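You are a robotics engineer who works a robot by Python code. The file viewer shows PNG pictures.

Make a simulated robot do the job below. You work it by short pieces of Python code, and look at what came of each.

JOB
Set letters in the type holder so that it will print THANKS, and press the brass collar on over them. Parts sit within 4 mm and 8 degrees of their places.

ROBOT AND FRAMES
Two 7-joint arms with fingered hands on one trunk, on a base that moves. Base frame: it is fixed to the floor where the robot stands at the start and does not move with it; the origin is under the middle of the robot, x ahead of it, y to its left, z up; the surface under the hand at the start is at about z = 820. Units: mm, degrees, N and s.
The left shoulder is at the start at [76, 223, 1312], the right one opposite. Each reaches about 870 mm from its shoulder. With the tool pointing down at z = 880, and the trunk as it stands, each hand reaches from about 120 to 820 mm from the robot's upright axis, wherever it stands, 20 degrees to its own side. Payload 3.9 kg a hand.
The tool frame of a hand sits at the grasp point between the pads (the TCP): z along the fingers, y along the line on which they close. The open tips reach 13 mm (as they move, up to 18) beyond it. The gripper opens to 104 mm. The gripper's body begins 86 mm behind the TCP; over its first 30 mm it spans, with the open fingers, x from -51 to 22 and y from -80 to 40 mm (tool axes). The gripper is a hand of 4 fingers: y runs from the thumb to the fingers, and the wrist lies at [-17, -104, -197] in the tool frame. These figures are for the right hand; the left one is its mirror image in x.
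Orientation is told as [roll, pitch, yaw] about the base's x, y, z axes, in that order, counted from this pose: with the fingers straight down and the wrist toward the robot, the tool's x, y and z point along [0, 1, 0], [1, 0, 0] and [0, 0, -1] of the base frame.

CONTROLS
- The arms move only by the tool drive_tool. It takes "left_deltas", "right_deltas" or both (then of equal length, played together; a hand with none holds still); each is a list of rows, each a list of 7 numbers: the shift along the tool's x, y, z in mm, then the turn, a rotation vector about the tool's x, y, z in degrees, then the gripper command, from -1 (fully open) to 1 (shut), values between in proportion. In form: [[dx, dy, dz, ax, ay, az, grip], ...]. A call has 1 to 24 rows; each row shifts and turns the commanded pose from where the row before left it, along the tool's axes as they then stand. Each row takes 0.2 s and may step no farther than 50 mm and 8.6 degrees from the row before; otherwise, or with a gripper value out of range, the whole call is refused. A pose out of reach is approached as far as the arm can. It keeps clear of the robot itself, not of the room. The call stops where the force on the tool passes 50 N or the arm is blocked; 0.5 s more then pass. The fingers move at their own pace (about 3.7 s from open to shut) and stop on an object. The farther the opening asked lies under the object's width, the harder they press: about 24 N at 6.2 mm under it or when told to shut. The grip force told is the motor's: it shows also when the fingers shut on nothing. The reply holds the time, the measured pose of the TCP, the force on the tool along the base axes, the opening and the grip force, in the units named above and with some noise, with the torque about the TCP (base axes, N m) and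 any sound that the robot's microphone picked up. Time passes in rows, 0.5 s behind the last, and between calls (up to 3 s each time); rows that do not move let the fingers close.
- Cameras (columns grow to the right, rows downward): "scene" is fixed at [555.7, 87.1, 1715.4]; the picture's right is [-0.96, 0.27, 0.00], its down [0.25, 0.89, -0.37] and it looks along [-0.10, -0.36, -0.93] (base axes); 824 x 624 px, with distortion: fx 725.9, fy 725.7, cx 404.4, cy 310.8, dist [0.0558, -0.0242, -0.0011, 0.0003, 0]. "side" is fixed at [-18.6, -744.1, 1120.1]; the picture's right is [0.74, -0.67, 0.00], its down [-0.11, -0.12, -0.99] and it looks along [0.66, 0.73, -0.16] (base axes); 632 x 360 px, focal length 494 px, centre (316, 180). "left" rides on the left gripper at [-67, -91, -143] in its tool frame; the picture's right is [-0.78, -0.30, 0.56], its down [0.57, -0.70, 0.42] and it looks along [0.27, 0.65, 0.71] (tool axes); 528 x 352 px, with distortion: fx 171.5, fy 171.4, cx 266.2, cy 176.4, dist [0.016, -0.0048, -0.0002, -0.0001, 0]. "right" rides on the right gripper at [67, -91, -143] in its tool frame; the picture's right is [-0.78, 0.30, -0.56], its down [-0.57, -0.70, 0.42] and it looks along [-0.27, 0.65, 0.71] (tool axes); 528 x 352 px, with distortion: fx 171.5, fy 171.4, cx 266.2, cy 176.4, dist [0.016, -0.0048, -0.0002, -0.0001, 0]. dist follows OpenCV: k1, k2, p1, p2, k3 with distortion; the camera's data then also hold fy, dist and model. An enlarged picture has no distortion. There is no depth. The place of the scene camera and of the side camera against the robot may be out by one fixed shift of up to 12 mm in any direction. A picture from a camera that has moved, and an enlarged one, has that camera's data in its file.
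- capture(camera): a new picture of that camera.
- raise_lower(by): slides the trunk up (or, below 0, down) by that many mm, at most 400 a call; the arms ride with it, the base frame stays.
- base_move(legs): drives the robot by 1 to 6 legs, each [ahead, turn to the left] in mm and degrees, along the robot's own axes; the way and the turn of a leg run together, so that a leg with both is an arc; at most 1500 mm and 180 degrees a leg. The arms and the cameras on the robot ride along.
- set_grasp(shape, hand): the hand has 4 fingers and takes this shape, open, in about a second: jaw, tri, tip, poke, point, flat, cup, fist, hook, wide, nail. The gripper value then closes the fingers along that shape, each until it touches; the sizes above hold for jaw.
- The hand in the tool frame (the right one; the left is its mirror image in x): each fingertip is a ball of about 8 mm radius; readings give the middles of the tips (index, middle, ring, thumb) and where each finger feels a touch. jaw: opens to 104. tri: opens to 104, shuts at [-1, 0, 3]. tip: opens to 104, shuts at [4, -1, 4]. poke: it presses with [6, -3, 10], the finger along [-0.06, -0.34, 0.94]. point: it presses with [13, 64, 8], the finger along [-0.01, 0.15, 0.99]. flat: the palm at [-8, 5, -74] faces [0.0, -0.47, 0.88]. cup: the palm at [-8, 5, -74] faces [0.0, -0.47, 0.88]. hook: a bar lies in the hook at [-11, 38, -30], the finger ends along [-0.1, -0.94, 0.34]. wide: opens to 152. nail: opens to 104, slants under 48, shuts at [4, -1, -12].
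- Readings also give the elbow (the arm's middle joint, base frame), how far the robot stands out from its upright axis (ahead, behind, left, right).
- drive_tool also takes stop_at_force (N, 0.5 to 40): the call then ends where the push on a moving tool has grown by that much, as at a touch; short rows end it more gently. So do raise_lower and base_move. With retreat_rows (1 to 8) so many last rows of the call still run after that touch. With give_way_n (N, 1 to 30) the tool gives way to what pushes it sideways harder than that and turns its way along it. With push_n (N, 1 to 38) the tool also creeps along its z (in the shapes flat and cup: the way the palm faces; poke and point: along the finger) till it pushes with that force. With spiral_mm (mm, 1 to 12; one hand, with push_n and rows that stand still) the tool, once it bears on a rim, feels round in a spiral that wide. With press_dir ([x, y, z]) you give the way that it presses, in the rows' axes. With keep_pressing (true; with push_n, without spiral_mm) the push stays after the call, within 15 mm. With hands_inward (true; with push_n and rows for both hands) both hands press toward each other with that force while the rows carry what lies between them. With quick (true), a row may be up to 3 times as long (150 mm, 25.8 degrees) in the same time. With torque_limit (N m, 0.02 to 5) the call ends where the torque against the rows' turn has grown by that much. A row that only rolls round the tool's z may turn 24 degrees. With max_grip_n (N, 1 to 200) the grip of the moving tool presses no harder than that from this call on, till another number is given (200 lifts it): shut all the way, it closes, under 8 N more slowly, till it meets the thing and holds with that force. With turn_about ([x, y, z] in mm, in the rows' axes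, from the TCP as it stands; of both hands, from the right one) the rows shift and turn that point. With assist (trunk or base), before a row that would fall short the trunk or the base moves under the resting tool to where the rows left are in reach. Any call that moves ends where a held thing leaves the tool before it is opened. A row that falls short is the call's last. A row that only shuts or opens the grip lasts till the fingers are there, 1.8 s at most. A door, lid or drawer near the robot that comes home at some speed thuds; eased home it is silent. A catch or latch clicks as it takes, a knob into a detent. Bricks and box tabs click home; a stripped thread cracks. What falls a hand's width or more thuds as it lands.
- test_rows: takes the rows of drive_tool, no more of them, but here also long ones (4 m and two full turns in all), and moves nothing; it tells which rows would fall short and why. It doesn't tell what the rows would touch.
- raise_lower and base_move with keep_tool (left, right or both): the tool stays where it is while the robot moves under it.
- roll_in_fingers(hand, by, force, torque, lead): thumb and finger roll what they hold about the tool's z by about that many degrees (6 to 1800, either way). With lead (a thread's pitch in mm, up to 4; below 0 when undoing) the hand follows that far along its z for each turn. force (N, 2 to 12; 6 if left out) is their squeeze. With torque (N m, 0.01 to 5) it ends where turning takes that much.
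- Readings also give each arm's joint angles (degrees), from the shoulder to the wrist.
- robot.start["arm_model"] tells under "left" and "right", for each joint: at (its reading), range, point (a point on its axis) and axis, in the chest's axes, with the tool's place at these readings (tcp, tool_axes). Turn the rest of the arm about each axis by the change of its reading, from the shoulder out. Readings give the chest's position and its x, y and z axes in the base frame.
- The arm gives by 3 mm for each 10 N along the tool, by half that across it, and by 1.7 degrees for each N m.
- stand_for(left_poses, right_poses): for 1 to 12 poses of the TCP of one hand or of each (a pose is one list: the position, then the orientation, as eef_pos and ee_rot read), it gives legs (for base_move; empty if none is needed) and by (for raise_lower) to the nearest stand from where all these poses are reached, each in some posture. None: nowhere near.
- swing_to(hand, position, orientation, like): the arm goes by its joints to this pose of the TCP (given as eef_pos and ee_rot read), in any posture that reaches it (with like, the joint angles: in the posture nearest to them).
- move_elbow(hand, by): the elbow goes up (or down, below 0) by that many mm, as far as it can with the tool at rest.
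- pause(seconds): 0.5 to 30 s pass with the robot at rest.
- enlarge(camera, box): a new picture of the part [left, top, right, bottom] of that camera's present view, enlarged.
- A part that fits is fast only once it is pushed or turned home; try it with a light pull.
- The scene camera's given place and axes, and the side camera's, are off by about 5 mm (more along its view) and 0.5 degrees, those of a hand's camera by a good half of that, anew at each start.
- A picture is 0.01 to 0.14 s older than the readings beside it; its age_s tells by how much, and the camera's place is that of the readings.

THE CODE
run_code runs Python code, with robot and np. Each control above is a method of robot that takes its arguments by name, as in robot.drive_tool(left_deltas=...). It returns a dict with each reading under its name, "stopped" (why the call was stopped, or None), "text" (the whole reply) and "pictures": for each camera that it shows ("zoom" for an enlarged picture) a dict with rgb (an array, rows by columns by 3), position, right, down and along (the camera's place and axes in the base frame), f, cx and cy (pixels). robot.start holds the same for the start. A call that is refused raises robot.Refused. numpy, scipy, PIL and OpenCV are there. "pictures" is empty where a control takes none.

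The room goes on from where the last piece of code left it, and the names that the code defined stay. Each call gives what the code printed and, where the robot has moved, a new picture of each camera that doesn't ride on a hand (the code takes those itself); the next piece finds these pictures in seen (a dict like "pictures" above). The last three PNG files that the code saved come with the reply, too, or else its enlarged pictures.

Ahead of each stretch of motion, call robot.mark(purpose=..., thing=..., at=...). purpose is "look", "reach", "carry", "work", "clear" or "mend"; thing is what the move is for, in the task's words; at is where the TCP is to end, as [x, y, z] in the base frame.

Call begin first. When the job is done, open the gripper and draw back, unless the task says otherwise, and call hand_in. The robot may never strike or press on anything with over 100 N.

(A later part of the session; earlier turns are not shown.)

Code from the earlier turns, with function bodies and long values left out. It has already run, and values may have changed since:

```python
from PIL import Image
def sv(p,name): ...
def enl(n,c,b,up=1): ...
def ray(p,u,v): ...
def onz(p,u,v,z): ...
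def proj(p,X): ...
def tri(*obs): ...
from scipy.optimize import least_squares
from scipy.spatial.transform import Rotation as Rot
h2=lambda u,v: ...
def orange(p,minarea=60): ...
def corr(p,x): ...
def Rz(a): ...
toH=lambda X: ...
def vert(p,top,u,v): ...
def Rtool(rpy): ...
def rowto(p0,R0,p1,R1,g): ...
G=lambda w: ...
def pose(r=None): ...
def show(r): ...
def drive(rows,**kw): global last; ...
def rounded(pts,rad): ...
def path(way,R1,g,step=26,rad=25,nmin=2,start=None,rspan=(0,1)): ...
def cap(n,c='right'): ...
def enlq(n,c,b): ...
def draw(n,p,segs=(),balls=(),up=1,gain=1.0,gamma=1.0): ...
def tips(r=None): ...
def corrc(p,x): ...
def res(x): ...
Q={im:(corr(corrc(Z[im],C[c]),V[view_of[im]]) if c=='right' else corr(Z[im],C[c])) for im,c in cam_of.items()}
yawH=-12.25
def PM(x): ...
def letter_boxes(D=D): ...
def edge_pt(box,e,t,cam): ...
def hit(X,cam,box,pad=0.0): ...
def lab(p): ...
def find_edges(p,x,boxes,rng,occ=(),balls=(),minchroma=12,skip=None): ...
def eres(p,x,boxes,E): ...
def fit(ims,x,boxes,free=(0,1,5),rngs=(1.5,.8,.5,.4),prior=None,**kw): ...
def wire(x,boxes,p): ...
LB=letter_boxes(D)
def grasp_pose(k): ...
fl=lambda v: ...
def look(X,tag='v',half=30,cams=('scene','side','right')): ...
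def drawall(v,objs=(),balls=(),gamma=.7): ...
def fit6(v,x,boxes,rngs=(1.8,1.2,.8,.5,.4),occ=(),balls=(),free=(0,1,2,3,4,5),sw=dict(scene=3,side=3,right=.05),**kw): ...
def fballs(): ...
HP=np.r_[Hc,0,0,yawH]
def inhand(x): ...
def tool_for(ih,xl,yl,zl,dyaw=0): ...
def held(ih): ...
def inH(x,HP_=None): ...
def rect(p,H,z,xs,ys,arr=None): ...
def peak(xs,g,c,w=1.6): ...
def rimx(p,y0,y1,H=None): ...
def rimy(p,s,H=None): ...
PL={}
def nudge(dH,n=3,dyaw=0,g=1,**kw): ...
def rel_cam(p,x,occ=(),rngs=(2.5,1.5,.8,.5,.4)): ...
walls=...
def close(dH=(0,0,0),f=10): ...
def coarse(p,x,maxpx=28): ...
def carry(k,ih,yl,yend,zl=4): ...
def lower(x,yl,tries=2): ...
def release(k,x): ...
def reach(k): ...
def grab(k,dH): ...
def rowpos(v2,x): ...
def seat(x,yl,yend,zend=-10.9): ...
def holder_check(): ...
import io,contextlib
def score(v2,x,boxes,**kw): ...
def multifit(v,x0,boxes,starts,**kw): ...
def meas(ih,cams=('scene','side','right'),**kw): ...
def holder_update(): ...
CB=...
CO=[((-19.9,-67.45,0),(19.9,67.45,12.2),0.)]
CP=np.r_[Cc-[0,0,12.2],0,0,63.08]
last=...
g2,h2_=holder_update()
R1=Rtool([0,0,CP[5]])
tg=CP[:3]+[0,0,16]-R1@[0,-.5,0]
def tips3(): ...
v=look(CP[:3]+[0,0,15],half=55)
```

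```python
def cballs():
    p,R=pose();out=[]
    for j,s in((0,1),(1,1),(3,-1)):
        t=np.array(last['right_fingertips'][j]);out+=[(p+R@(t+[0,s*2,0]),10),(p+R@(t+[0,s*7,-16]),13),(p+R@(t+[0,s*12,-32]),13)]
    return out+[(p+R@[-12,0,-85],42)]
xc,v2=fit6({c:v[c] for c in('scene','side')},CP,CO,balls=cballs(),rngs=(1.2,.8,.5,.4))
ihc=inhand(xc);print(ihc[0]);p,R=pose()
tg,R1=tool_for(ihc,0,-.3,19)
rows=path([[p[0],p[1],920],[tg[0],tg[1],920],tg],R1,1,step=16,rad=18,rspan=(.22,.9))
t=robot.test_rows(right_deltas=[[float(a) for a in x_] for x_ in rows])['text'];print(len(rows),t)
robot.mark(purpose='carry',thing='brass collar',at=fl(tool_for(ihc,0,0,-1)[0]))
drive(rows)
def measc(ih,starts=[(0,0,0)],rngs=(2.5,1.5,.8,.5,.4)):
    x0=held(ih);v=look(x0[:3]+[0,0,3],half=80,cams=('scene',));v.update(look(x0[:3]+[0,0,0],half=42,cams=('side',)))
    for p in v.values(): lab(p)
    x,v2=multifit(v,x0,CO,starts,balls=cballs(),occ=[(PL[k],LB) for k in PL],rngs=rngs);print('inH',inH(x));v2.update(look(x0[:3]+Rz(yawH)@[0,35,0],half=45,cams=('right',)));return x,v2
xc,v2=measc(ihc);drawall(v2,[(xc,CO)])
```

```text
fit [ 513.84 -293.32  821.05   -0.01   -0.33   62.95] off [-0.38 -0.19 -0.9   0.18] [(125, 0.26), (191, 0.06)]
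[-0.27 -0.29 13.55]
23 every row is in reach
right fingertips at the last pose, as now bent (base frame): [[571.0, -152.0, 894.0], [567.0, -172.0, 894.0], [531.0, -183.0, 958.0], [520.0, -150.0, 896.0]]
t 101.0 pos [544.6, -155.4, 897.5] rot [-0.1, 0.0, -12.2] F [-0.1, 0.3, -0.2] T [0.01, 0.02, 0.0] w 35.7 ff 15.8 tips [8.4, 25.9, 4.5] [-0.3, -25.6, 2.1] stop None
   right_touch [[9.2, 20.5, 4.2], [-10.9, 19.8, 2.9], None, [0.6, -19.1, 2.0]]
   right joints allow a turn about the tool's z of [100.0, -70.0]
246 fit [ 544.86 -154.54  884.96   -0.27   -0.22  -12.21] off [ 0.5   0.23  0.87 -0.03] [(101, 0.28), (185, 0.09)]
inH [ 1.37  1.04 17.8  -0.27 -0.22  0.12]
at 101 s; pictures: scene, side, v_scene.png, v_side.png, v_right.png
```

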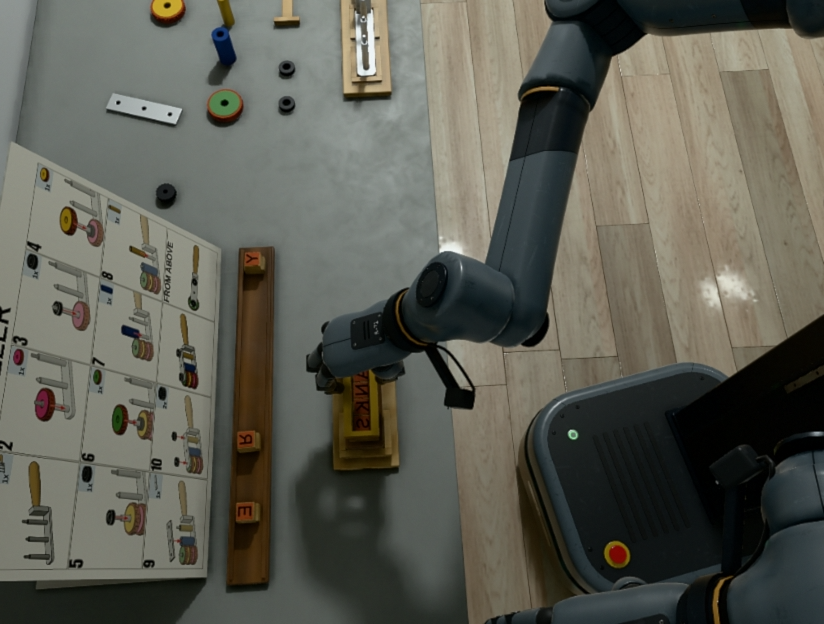

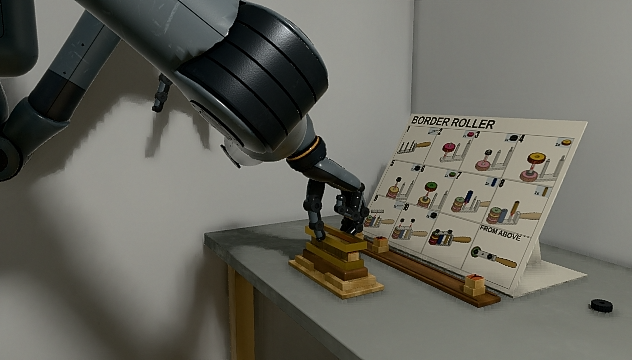

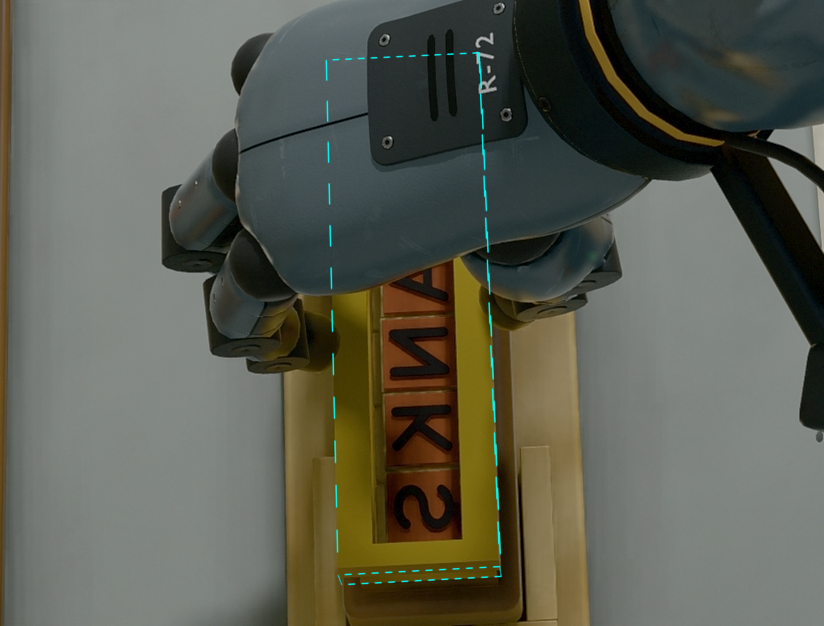

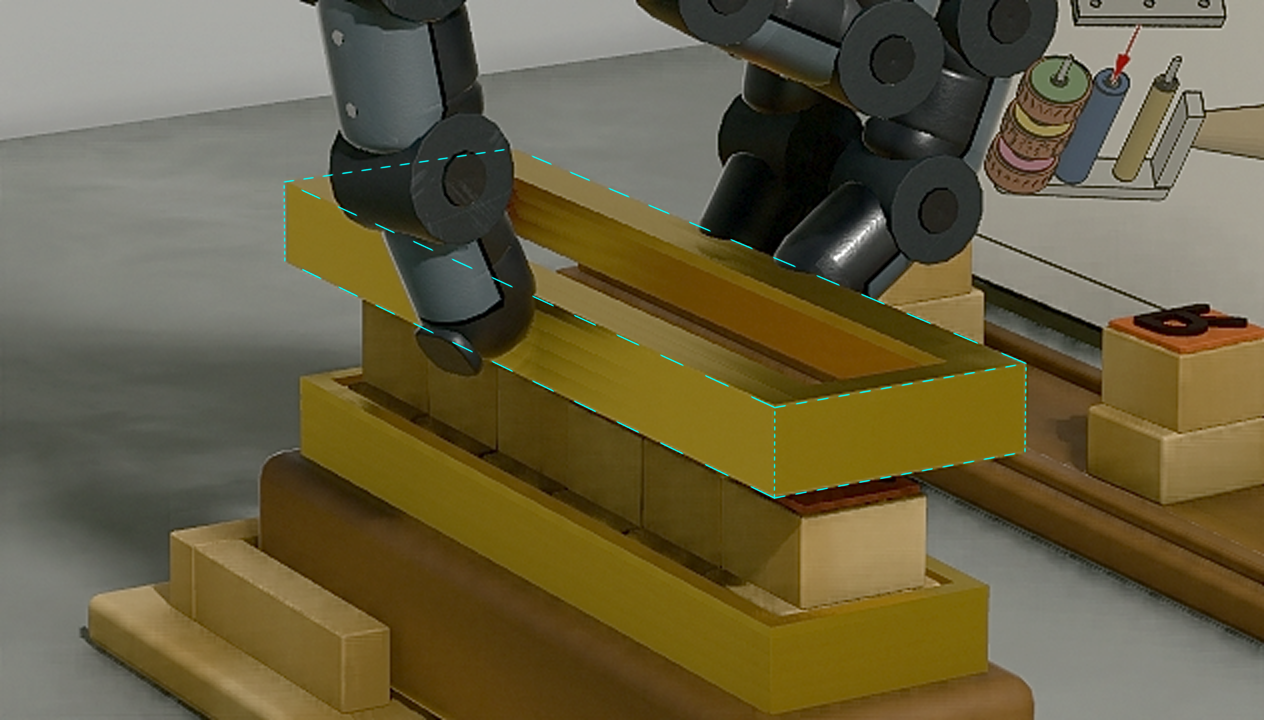

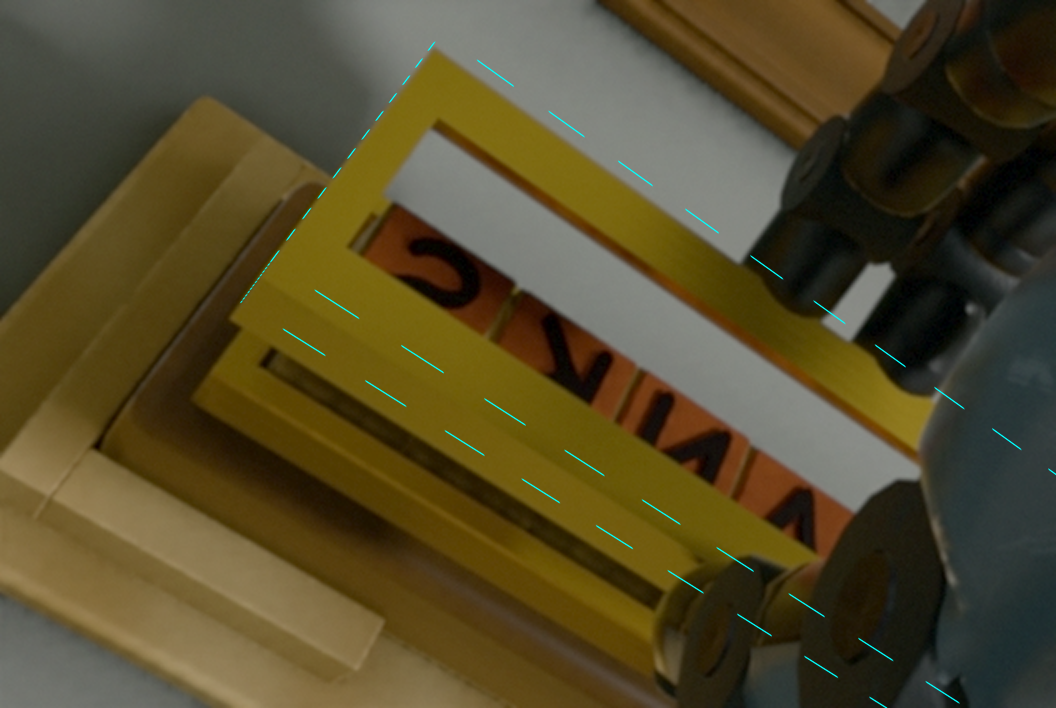

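```python
xs=np.arange(-25,25,.05);a=np.nanmean(rect(Q['i'],CP,12.2,xs,np.arange(-50,50,.5))[...,0],0);g=np.gradient(a)
print([round(peak(xs,s*g,c,1.),2) for s,c in((1,-19.9),(-1,-11.1),(1,11.1),(-1,19.9))])
ys=np.arange(-72,72,.05);a=np.nanmean(rect(Q['i'],CP,12.2,np.arange(-9,3,.25),ys)[...,0],1);g=np.gradient(a)
print([round(peak(ys,s*g,c,1.),2) for s,c in((1,-67.45),(-1,-61.8),(1,61.8),(-1,67.45))])
def scene_edges(p,x,w=2.0):
    o,R=PM(x);out=[]
    xs=np.arange(-25,25,.05)
    for y0 in range(22,58,6):
        a=np.nanmean(rect(p,x,12.2,xs,np.arange(y0,y0+6,.25))[...,2],0);g=np.gradient(a)
        for s,c in((-1,-WX),(-1,OX)):
            out.append(([c,y0+3,12.2],[peak(xs,s*g,c,w),y0+3,12.2],0))
        a=np.nanmean(rect(p,x,0,xs,np.arange(y0,y0+6,.25))[...,2],0);g=np.gradient(a)
        out.append(([-OX,y0+3,0],[peak(xs,g,-OX,w),y0+3,0],0))
    ys=np.arange(55,70,.05)
    for x0 in range(-9,9,3):
        a=np.nanmean(rect(p,x,12.2,np.arange(x0,x0+3,.25),ys)[...,2],1);g=np.gradient(a)
        out+=[([x0+1.5,WY,12.2],[x0+1.5,peak(ys,g,WY,w+.5),12.2],1)]*2
    A=np.array([a for a,b,k in out],float);uv=proj(p,np.array([b for a,b,k in out])@R.T+o)
    tg=proj(p,(np.array([b for a,b,k in out])+np.array([[k,1-k,0] for a,b,k in out]))@R.T+o)-uv;tg/=np.linalg.norm(tg,axis=1)[:,None]
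    ok=np.isfinite(uv).all(1)
    return A[ok],uv[ok],np.c_[-tg[:,1],tg[:,0]][ok]
WX,OX,WY=11.1,19.9,61.8
def fitc(v,x):
    x=x.copy()
    for rng in(2.5,1.5,.8,.5):
        A,uv,nn=scene_edges(v['scene'],x,max(rng,.8));E=find_edges(v['side'],x,CO,rng,balls=cballs(),occ=[(PL[k],LB) for k in PL])
        def f(y):
            o,R=PM(y);return np.r_[np.tile(((proj(v['scene'],A@R.T+o)-uv)*nn).sum(1),4),eres(v['side'],y,CO,E)]
        s=least_squares(f,x,loss='cauchy',f_scale=max(.6,1.5*rng));x=s.x
    print('scene res',s.fun[:len(A)][[0,1,2,15,16,17,18,22,26]],'side',len(s.fun)-4*len(A),np.median(np.abs(s.fun[4*len(A):])).round(2),'inH',inH(x));return x
def measc(ih):
    x0=held(ih);v=look(x0[:3]+Rz(yawH)@[0,25,3],half=30,cams=('scene',));v.update(look(x0[:3],half=42,cams=('side',)))
    x=fitc(v,x0);return x,v
xc,v2=measc(ihc);drawall(v2,[(xc,CO)])
```

```text
[np.float64(-20.02), np.float64(-11.18), np.float64(11.05), np.float64(19.88)]
[np.float64(-67.74), np.float64(-62.07), np.float64(61.7), np.float64(67.37)]
scene res [-0.12 -2.69 -0.27  0.01 -0.26  0.65 -0.12  0.06 -0.07] side 186 0.08 inH [ 1.04 -0.46 18.12 -0.41 -0.15 -0.15]
at 101 s; pictures: v_scene.png, v_side.png
```

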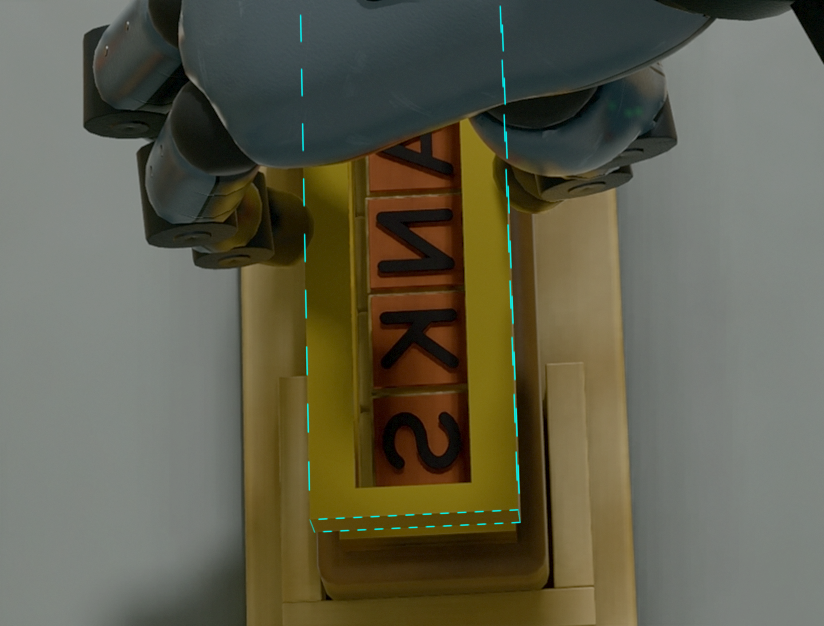

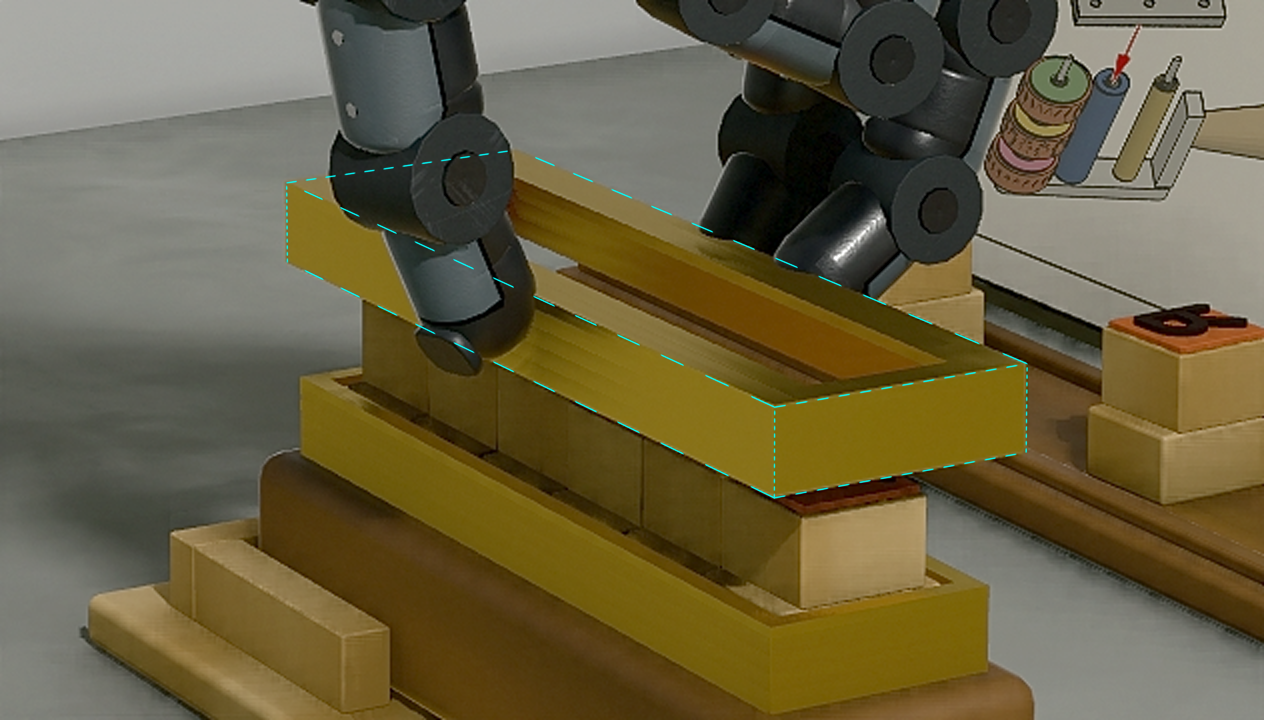

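```python
WY=61.88;OX=19.95
def cstep(xc,z,y=-.3,n=None,ang=.35,**kw):
    e=inH(xc);p,R=pose();rv=np.where(np.abs(e[3:])>ang,-e[3:]*.8,0)
    R1=Rot.from_rotvec(Rz(HP[5])@np.radians(rv)).as_matrix()@R
    d=np.array([-e[0],y-e[1],z-e[2]]);q0=p+Rz(HP[5])@(d*[1,1,.25]);q1=p+Rz(HP[5])@d
    ih=inhand(xc);drive([rowto(p,R,q0,R1,1)]+path([q1],R1,1,step=3.5,start=(q0,R1)),**kw);return measc(ih)
xc,v2=cstep(xc,8.5,stop_at_force=3);e=inH(xc)
if abs(e[0])<1 and abs(e[5])<.6 and not last['stopped']:
    xc,v2=cstep(xc,1.5,y=-.2,stop_at_force=3)
drawall(v2,[(xc,CO)])
```

```text
t 102.4 pos [544.5, -155.4, 888.0] rot [-0.1, 0.0, -12.2] F [0.0, 1.0, -1.9] T [0.03, 0.01, 0.01] w 35.7 ff 16.2 tips [8.4, 25.9, 4.5] [-0.3, -25.6, 2.1] stop None
   right_touch [[8.8, 20.1, 3.2], [-11.0, 20.5, 2.8], None, [0.2, -19.0, 1.7]]
   right joints allow a turn about the tool's z of [70.0, -70.0]
scene res [-0.3   0.67 -0.39  0.05  0.02  0.25 -0.18 -0.04  0.01] side 189 0.1 inH [ 0.02 -0.43  7.78 -0.44 -0.19 -0.24]
t 103.5 pos [543.8, -154.1, 883.0] rot [0.6, 0.0, -12.2] F [0.4, -0.4, -0.8] T [0.0, 0.01, -0.02] w 35.7 ff 16.5 tips [8.4, 25.9, 4.5] [-0.3, -25.6, 2.1] stop None
   right_touch [[8.9, 19.8, 4.2], [-11.4, 20.2, 2.6], None, [0.8, -19.4, 1.8]]
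   right joints allow a turn about the tool's z of [70.0, -70.0]
scene res [-0.35 -0.12 -0.07  0.09  0.03  0.18 -0.18 -0.05  0.01] side 161 0.08 inH [-0.5  -0.05  2.77  0.05 -0.11 -0.26]
at 103 s; pictures: scene, side, v_scene.png, v_side.png
```

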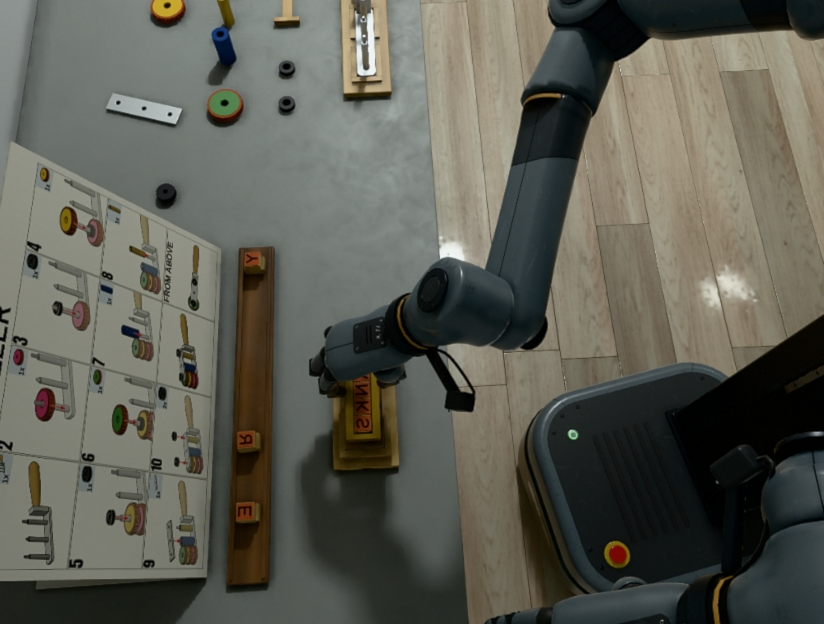

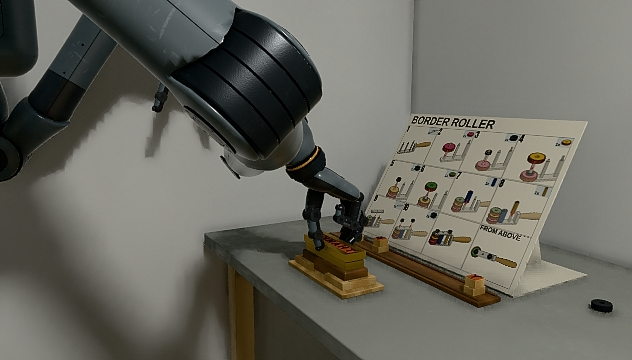

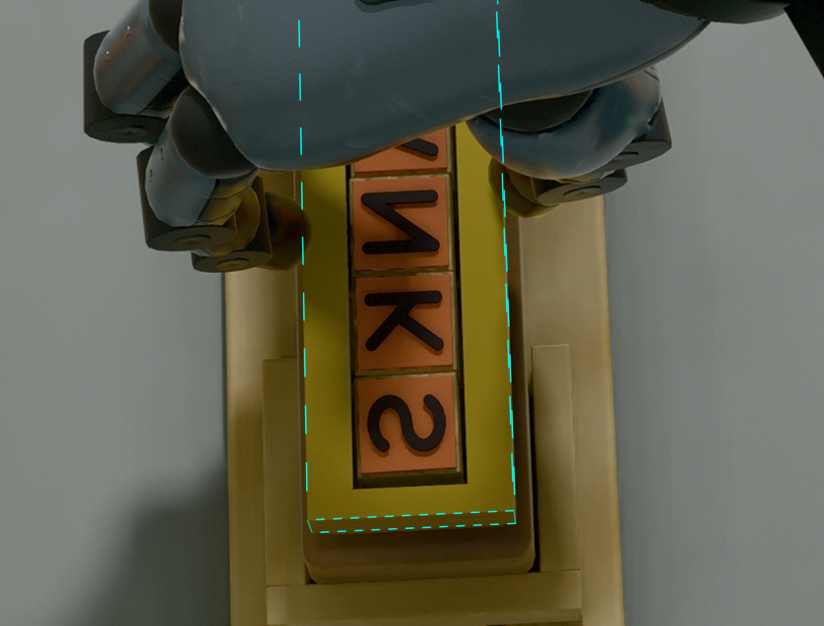

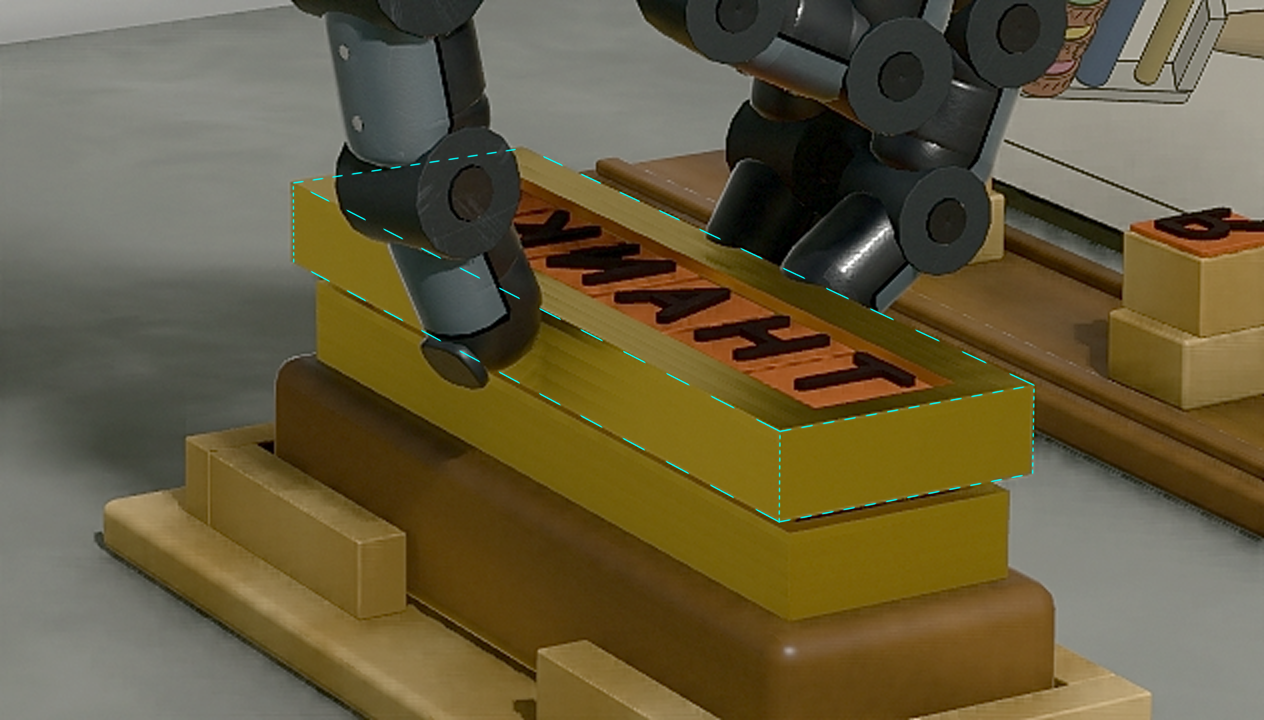

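```python
ihc=inhand(xc);robot.mark(purpose='work',thing='brass collar',at=fl(tool_for(ihc,0,0,-9)[0]))
xc,v2=cstep(xc,-5,y=0,ang=.2,stop_at_force=5);drawall(v2,[(xc,CO)])
```

```text
t 104.8 pos [544.3, -153.3, 874.0] rot [0.6, -0.1, -12.2] F [1.1, 0.3, 0.5] T [0.0, -0.03, 0.02] w 35.7 ff 16.0 tips [8.4, 25.9, 4.5] [-0.3, -25.6, 2.1] stop None
   right_touch [[9.0, 20.4, 2.9], [-10.9, 20.6, 2.9], None, [0.3, -20.1, 2.4]]
   right joints allow a turn about the tool's z of [80.0, -70.0]
scene res [-0.18 -0.1  -0.04  0.28  0.07 -0.1  -0.17 -0.05  0.02] side 123 0.08 inH [ 0.11 -0.53 -5.71 -0.05 -0.26 -0.26]
at 105 s; pictures: scene, side, v_scene.png, v_side.png
```

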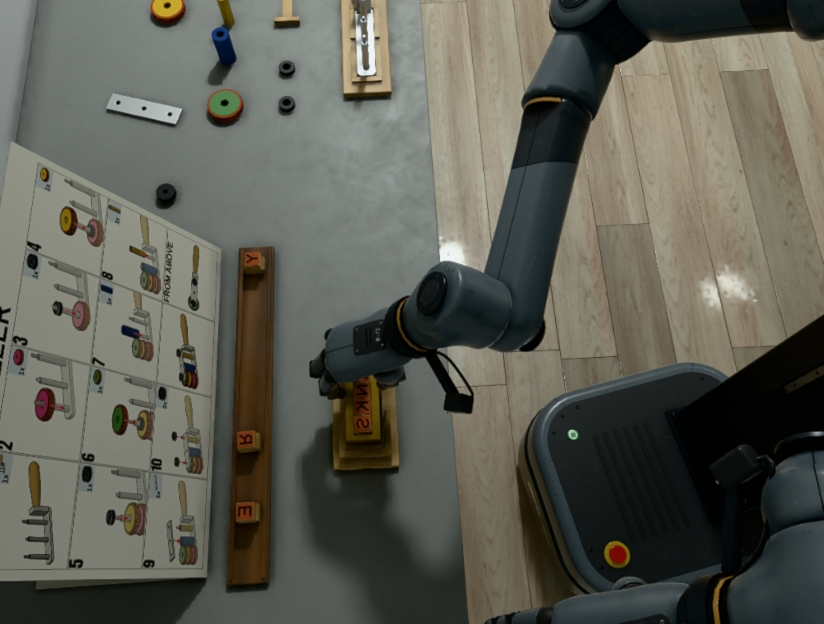

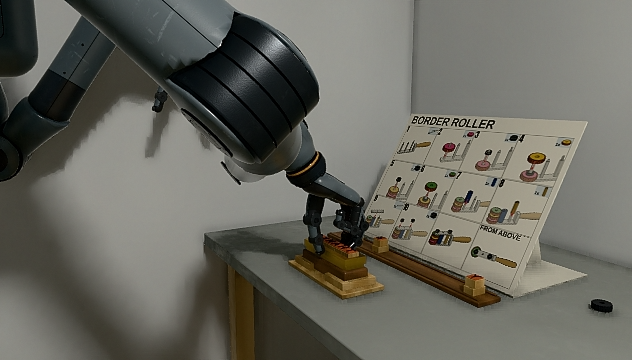

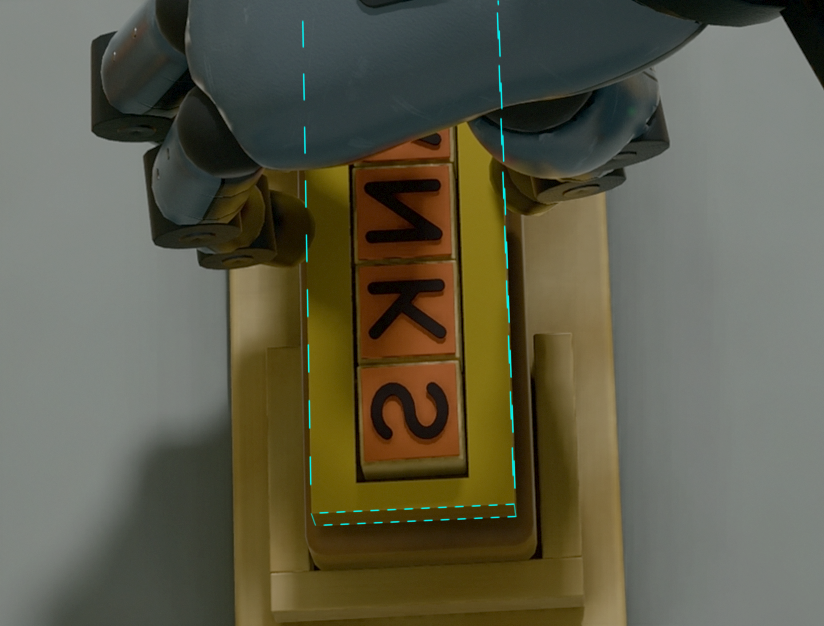

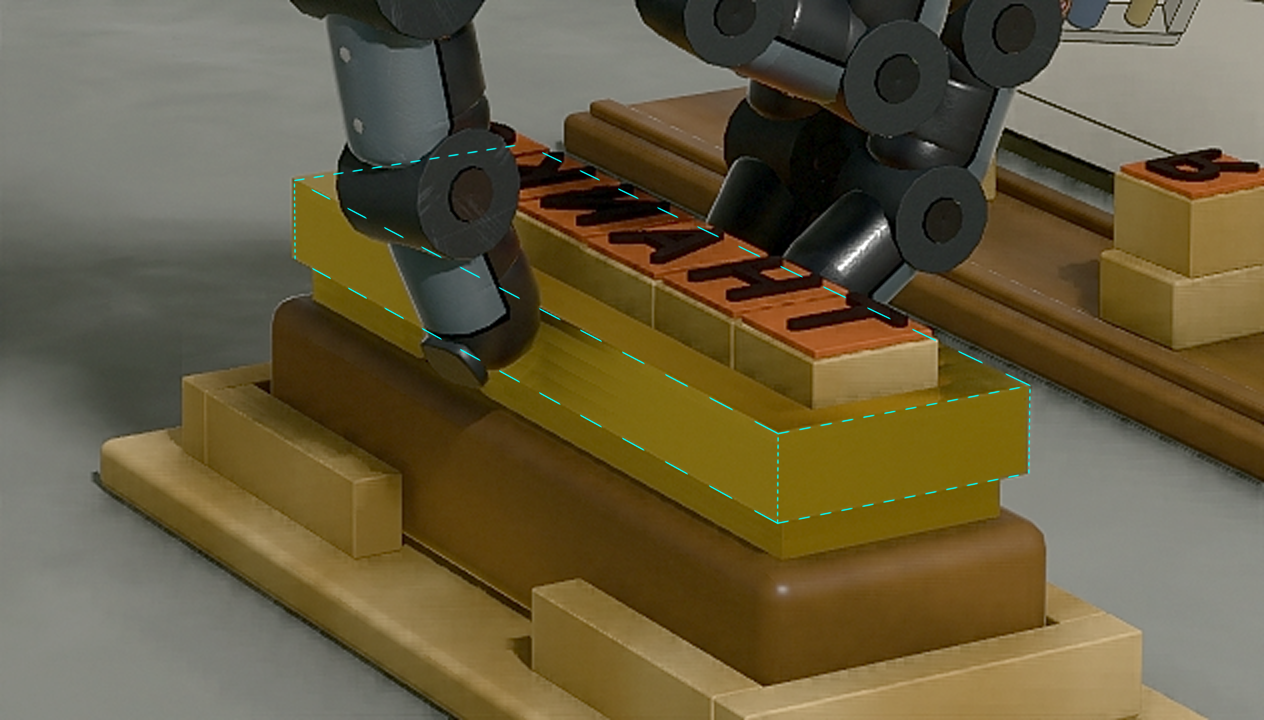

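```python
ihc=inhand(xc)
r=drive([[0,0,.8,0,0,0,1]]*9,stop_at_force=14,max_grip_n=24)
xc,v2=measc(ihc);drawall({'side':v2['side']},[(xc,CO)]);print(inhand(xc)[0],ihc[0])
```

```text
t 106.8 pos [542.7, -155.2, 868.5] rot [0.5, -0.2, -12.2] F [-1.4, 0.3, 4.6] T [-0.03, -0.05, 0.0] w 31.8 ff 24.2 tips [8.9, 24.1, 3.8] [0.1, -25.5, 3.4] stop None
   right_touch [[9.3, 20.5, 3.7], [-10.7, 19.6, 4.5], None, [0.0, -19.5, 2.8]]
   right joints allow a turn about the tool's z of [100.0, -60.0]
   heard snap
scene res [ 0.07 -0.26 -0.07  0.5   0.14 -0.3   0.02  0.04  0.02] side 113 0.12 inH [  0.11  -0.13 -10.19   0.04  -0.51  -0.46]
[-0.17  0.66 11.54] [-2.79 -0.48 12.52]
at 107 s; pictures: scene, side, v_side.png
```

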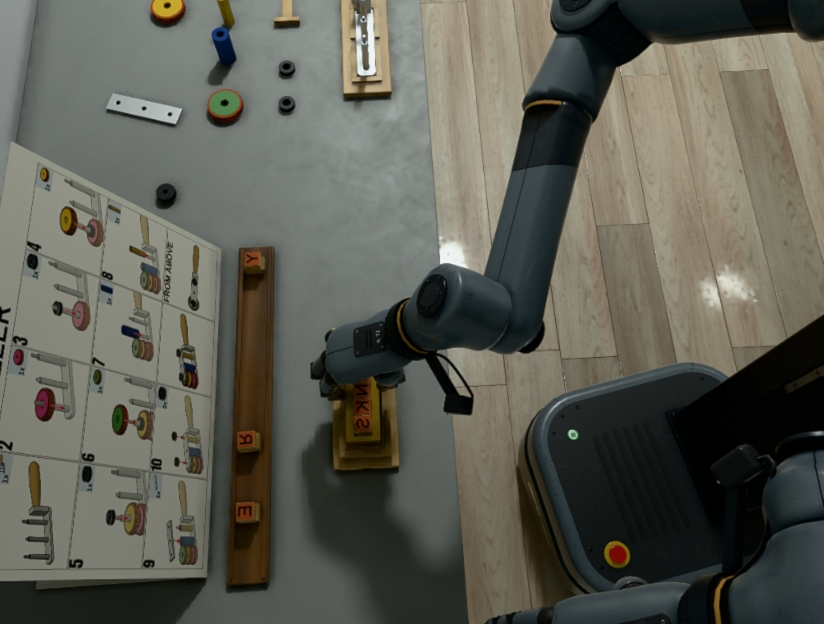

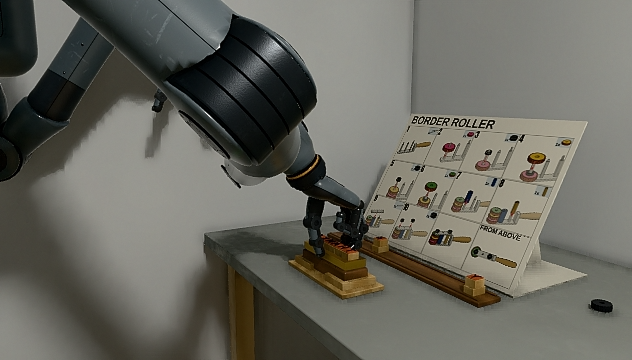

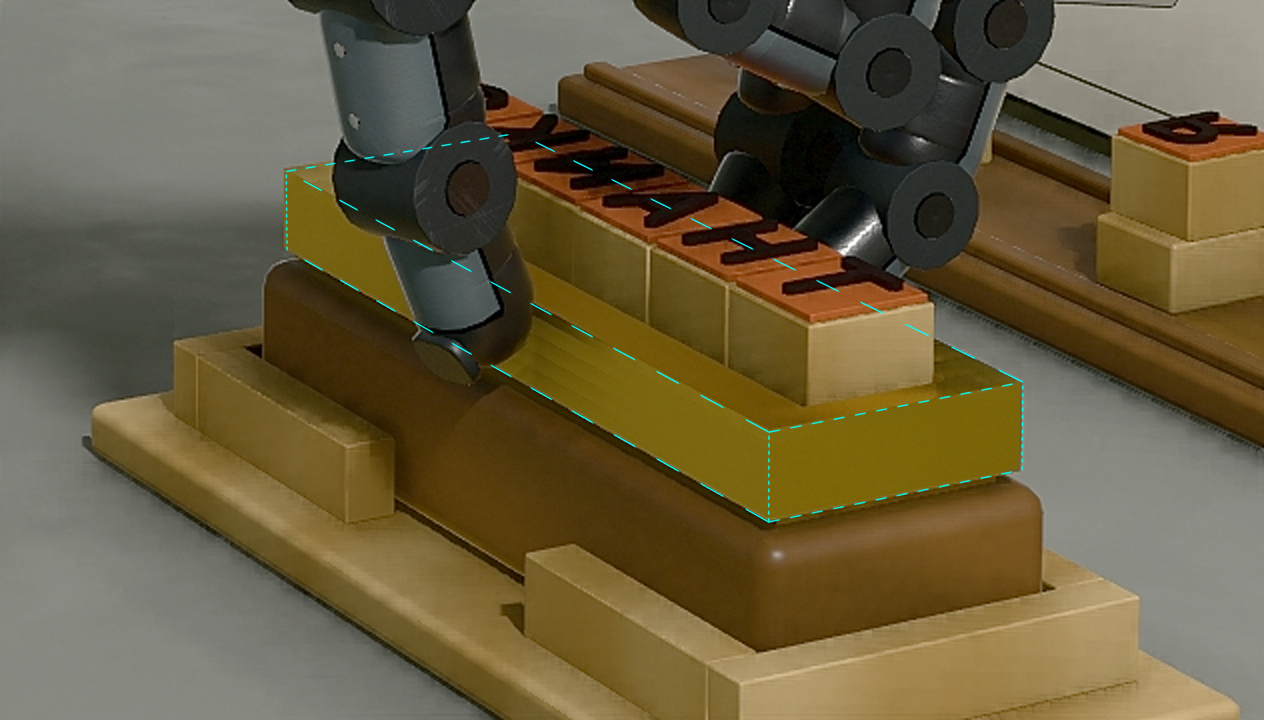

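```python
ihc=inhand(xc)
r=drive([[0,0,.8,0,0,0,1]]*4+[[0,0,0,0,0,0,1]]*2,stop_at_force=14)
xc,v2=measc(inhand(xc));drawall({'side':v2['side']},[(xc,CO)]);print(inhand(xc)[0],ihc[0]);print(r['text'][-300:])
```

```text
t 108.2 pos [542.9, -155.1, 868.0] rot [0.6, -0.5, -12.2] F [-1.3, -1.6, 9.0] T [0.01, -0.04, -0.01] w 31.8 ff 23.3 tips [8.9, 24.1, 3.8] [0.1, -25.5, 3.4] stop None
   left_mean force [-0.05, -0.11, 0.29]
   right_mean force [-1.49, -1.27, 9.72]
   right_touch [[8.7, 20.4, 4.2], [-10.4, 20.4, 3.8], None, [-0.4, -20.3, 3.6]]
   right joints allow a turn about the tool's z of [100.0, -60.0]
scene res [ 0.12 -0.21 -0.05  0.41  0.2  -0.21  0.13  0.06 -0.08] side 110 0.13 inH [  0.15   0.05 -10.22   0.08  -0.5   -0.39]
[-0.14  0.47 11.07] [-0.17  0.66 11.54]
s allow a turn about the tool's z of: [100.0, -60.0]
trunk travel left (down, up): [-764.0, 176.0]
robot x, y, heading: [-0.7, -2.5, 0.3]
stands out: [605.0, 235.0, 339.0, 477.0]
chest position: [-1.4, -0.1, 1310.3]
chest axes: [[1.0, -0.0002, 0.0012], [0.0002, 1.0, -0.0001], [-0.0012, 0.0001, 1.0]]
at 108 s; pictures: scene, side, v_side.png
```

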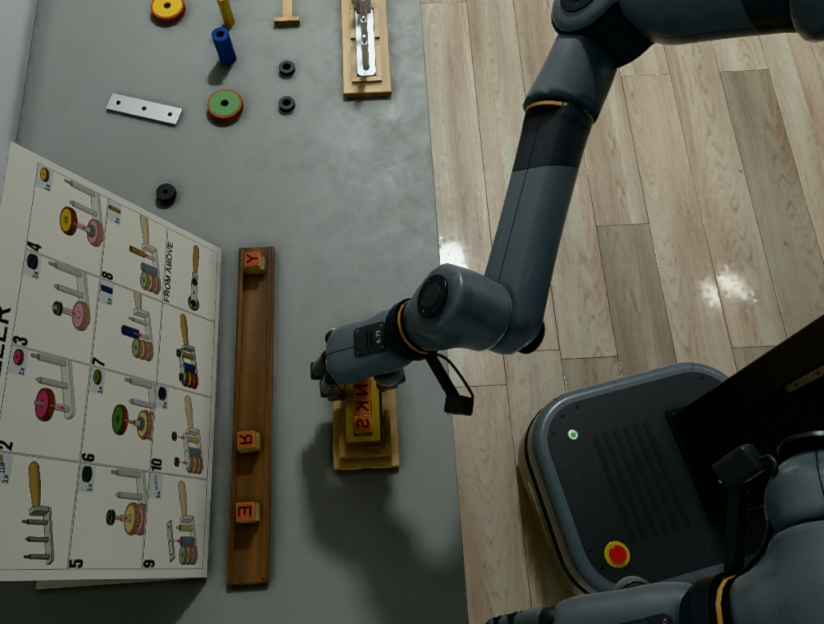

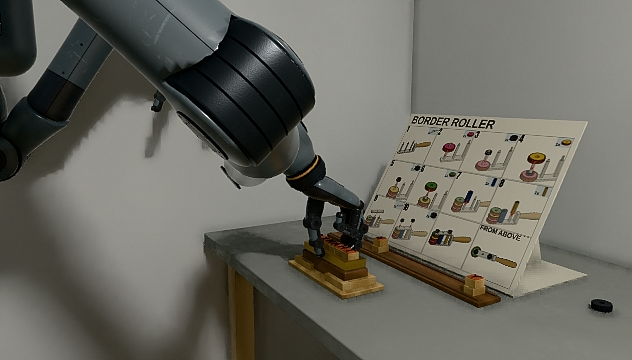

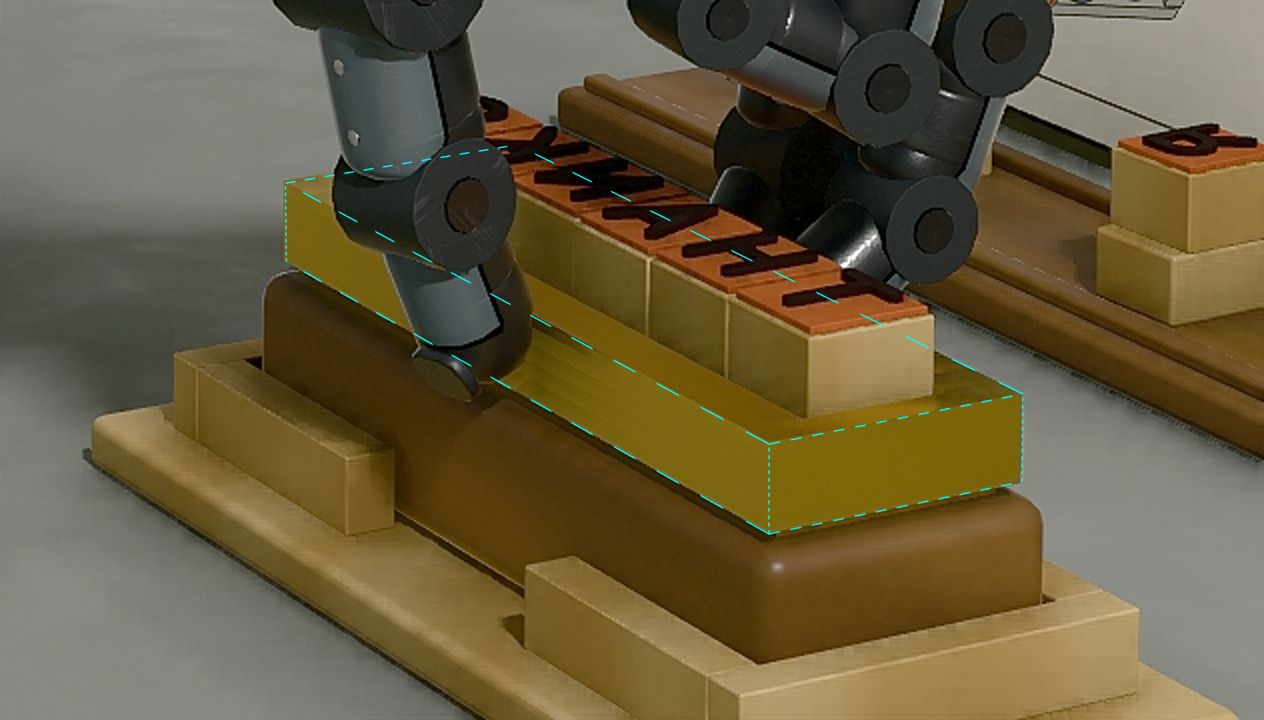

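```python
before=enlq('pb','side',[290,215,395,290])
r=drive([[0,0,-d,0,0,0,1] for d in(1.5,2,2,1.5,1)]+[[0,0,0,0,0,0,1]]*2)
xc2,v2=measc(inhand(xc+[0,0,1.5,0,0,0]))
y,_=fit6({'side':v2['side']},PL['T']+[0,0,inH(xc2)[2]+10.2,0,0,0],LB,occ=[(xc2,CB)]+[(PL['H'],LB)],free=(1,2),rngs=(2.5,1.2,.6));print('T',inH(y))
after=enlq('pa','side',[290,215,395,290])
Image.fromarray((255*(np.vstack([before['rgb'],after['rgb']])/255.)**.7).astype(np.uint8)).resize((1106,1260),Image.BICUBIC).save('pull.png')
```

```text
t 109.7 pos [544.1, -155.3, 870.4] rot [0.4, 0.0, -12.1] F [-0.5, 0.5, -4.6] T [0.01, 0.0, 0.0] w 31.6 ff 24.4 tips [8.9, 24.1, 3.8] [0.1, -25.5, 3.4] stop None
   left_mean force [0.09, -0.37, -0.03]
   right_mean force [0.02, 0.58, -3.53]
   right_touch [[9.4, 19.7, 3.8], [-11.0, 19.8, 3.5], None, [0.5, -19.9, 3.1]]
   right joints allow a turn about the tool's z of [80.0, -70.0]
scene res [ 0.12 -0.16 -0.08  0.51  0.14 -0.54  0.1  -0.07 -0.02] side 122 0.15 inH [ -0.03  -0.13 -10.08   0.09  -0.3   -0.51]
fit [ 532.49 -204.77  855.34    0.      0.    -12.31] off [0. 0.] [(34, 0.14)]
T [  0.02 -50.67 -11.82   0.     0.     0.03]
at 110 s; pictures: scene, side, pull.png
```

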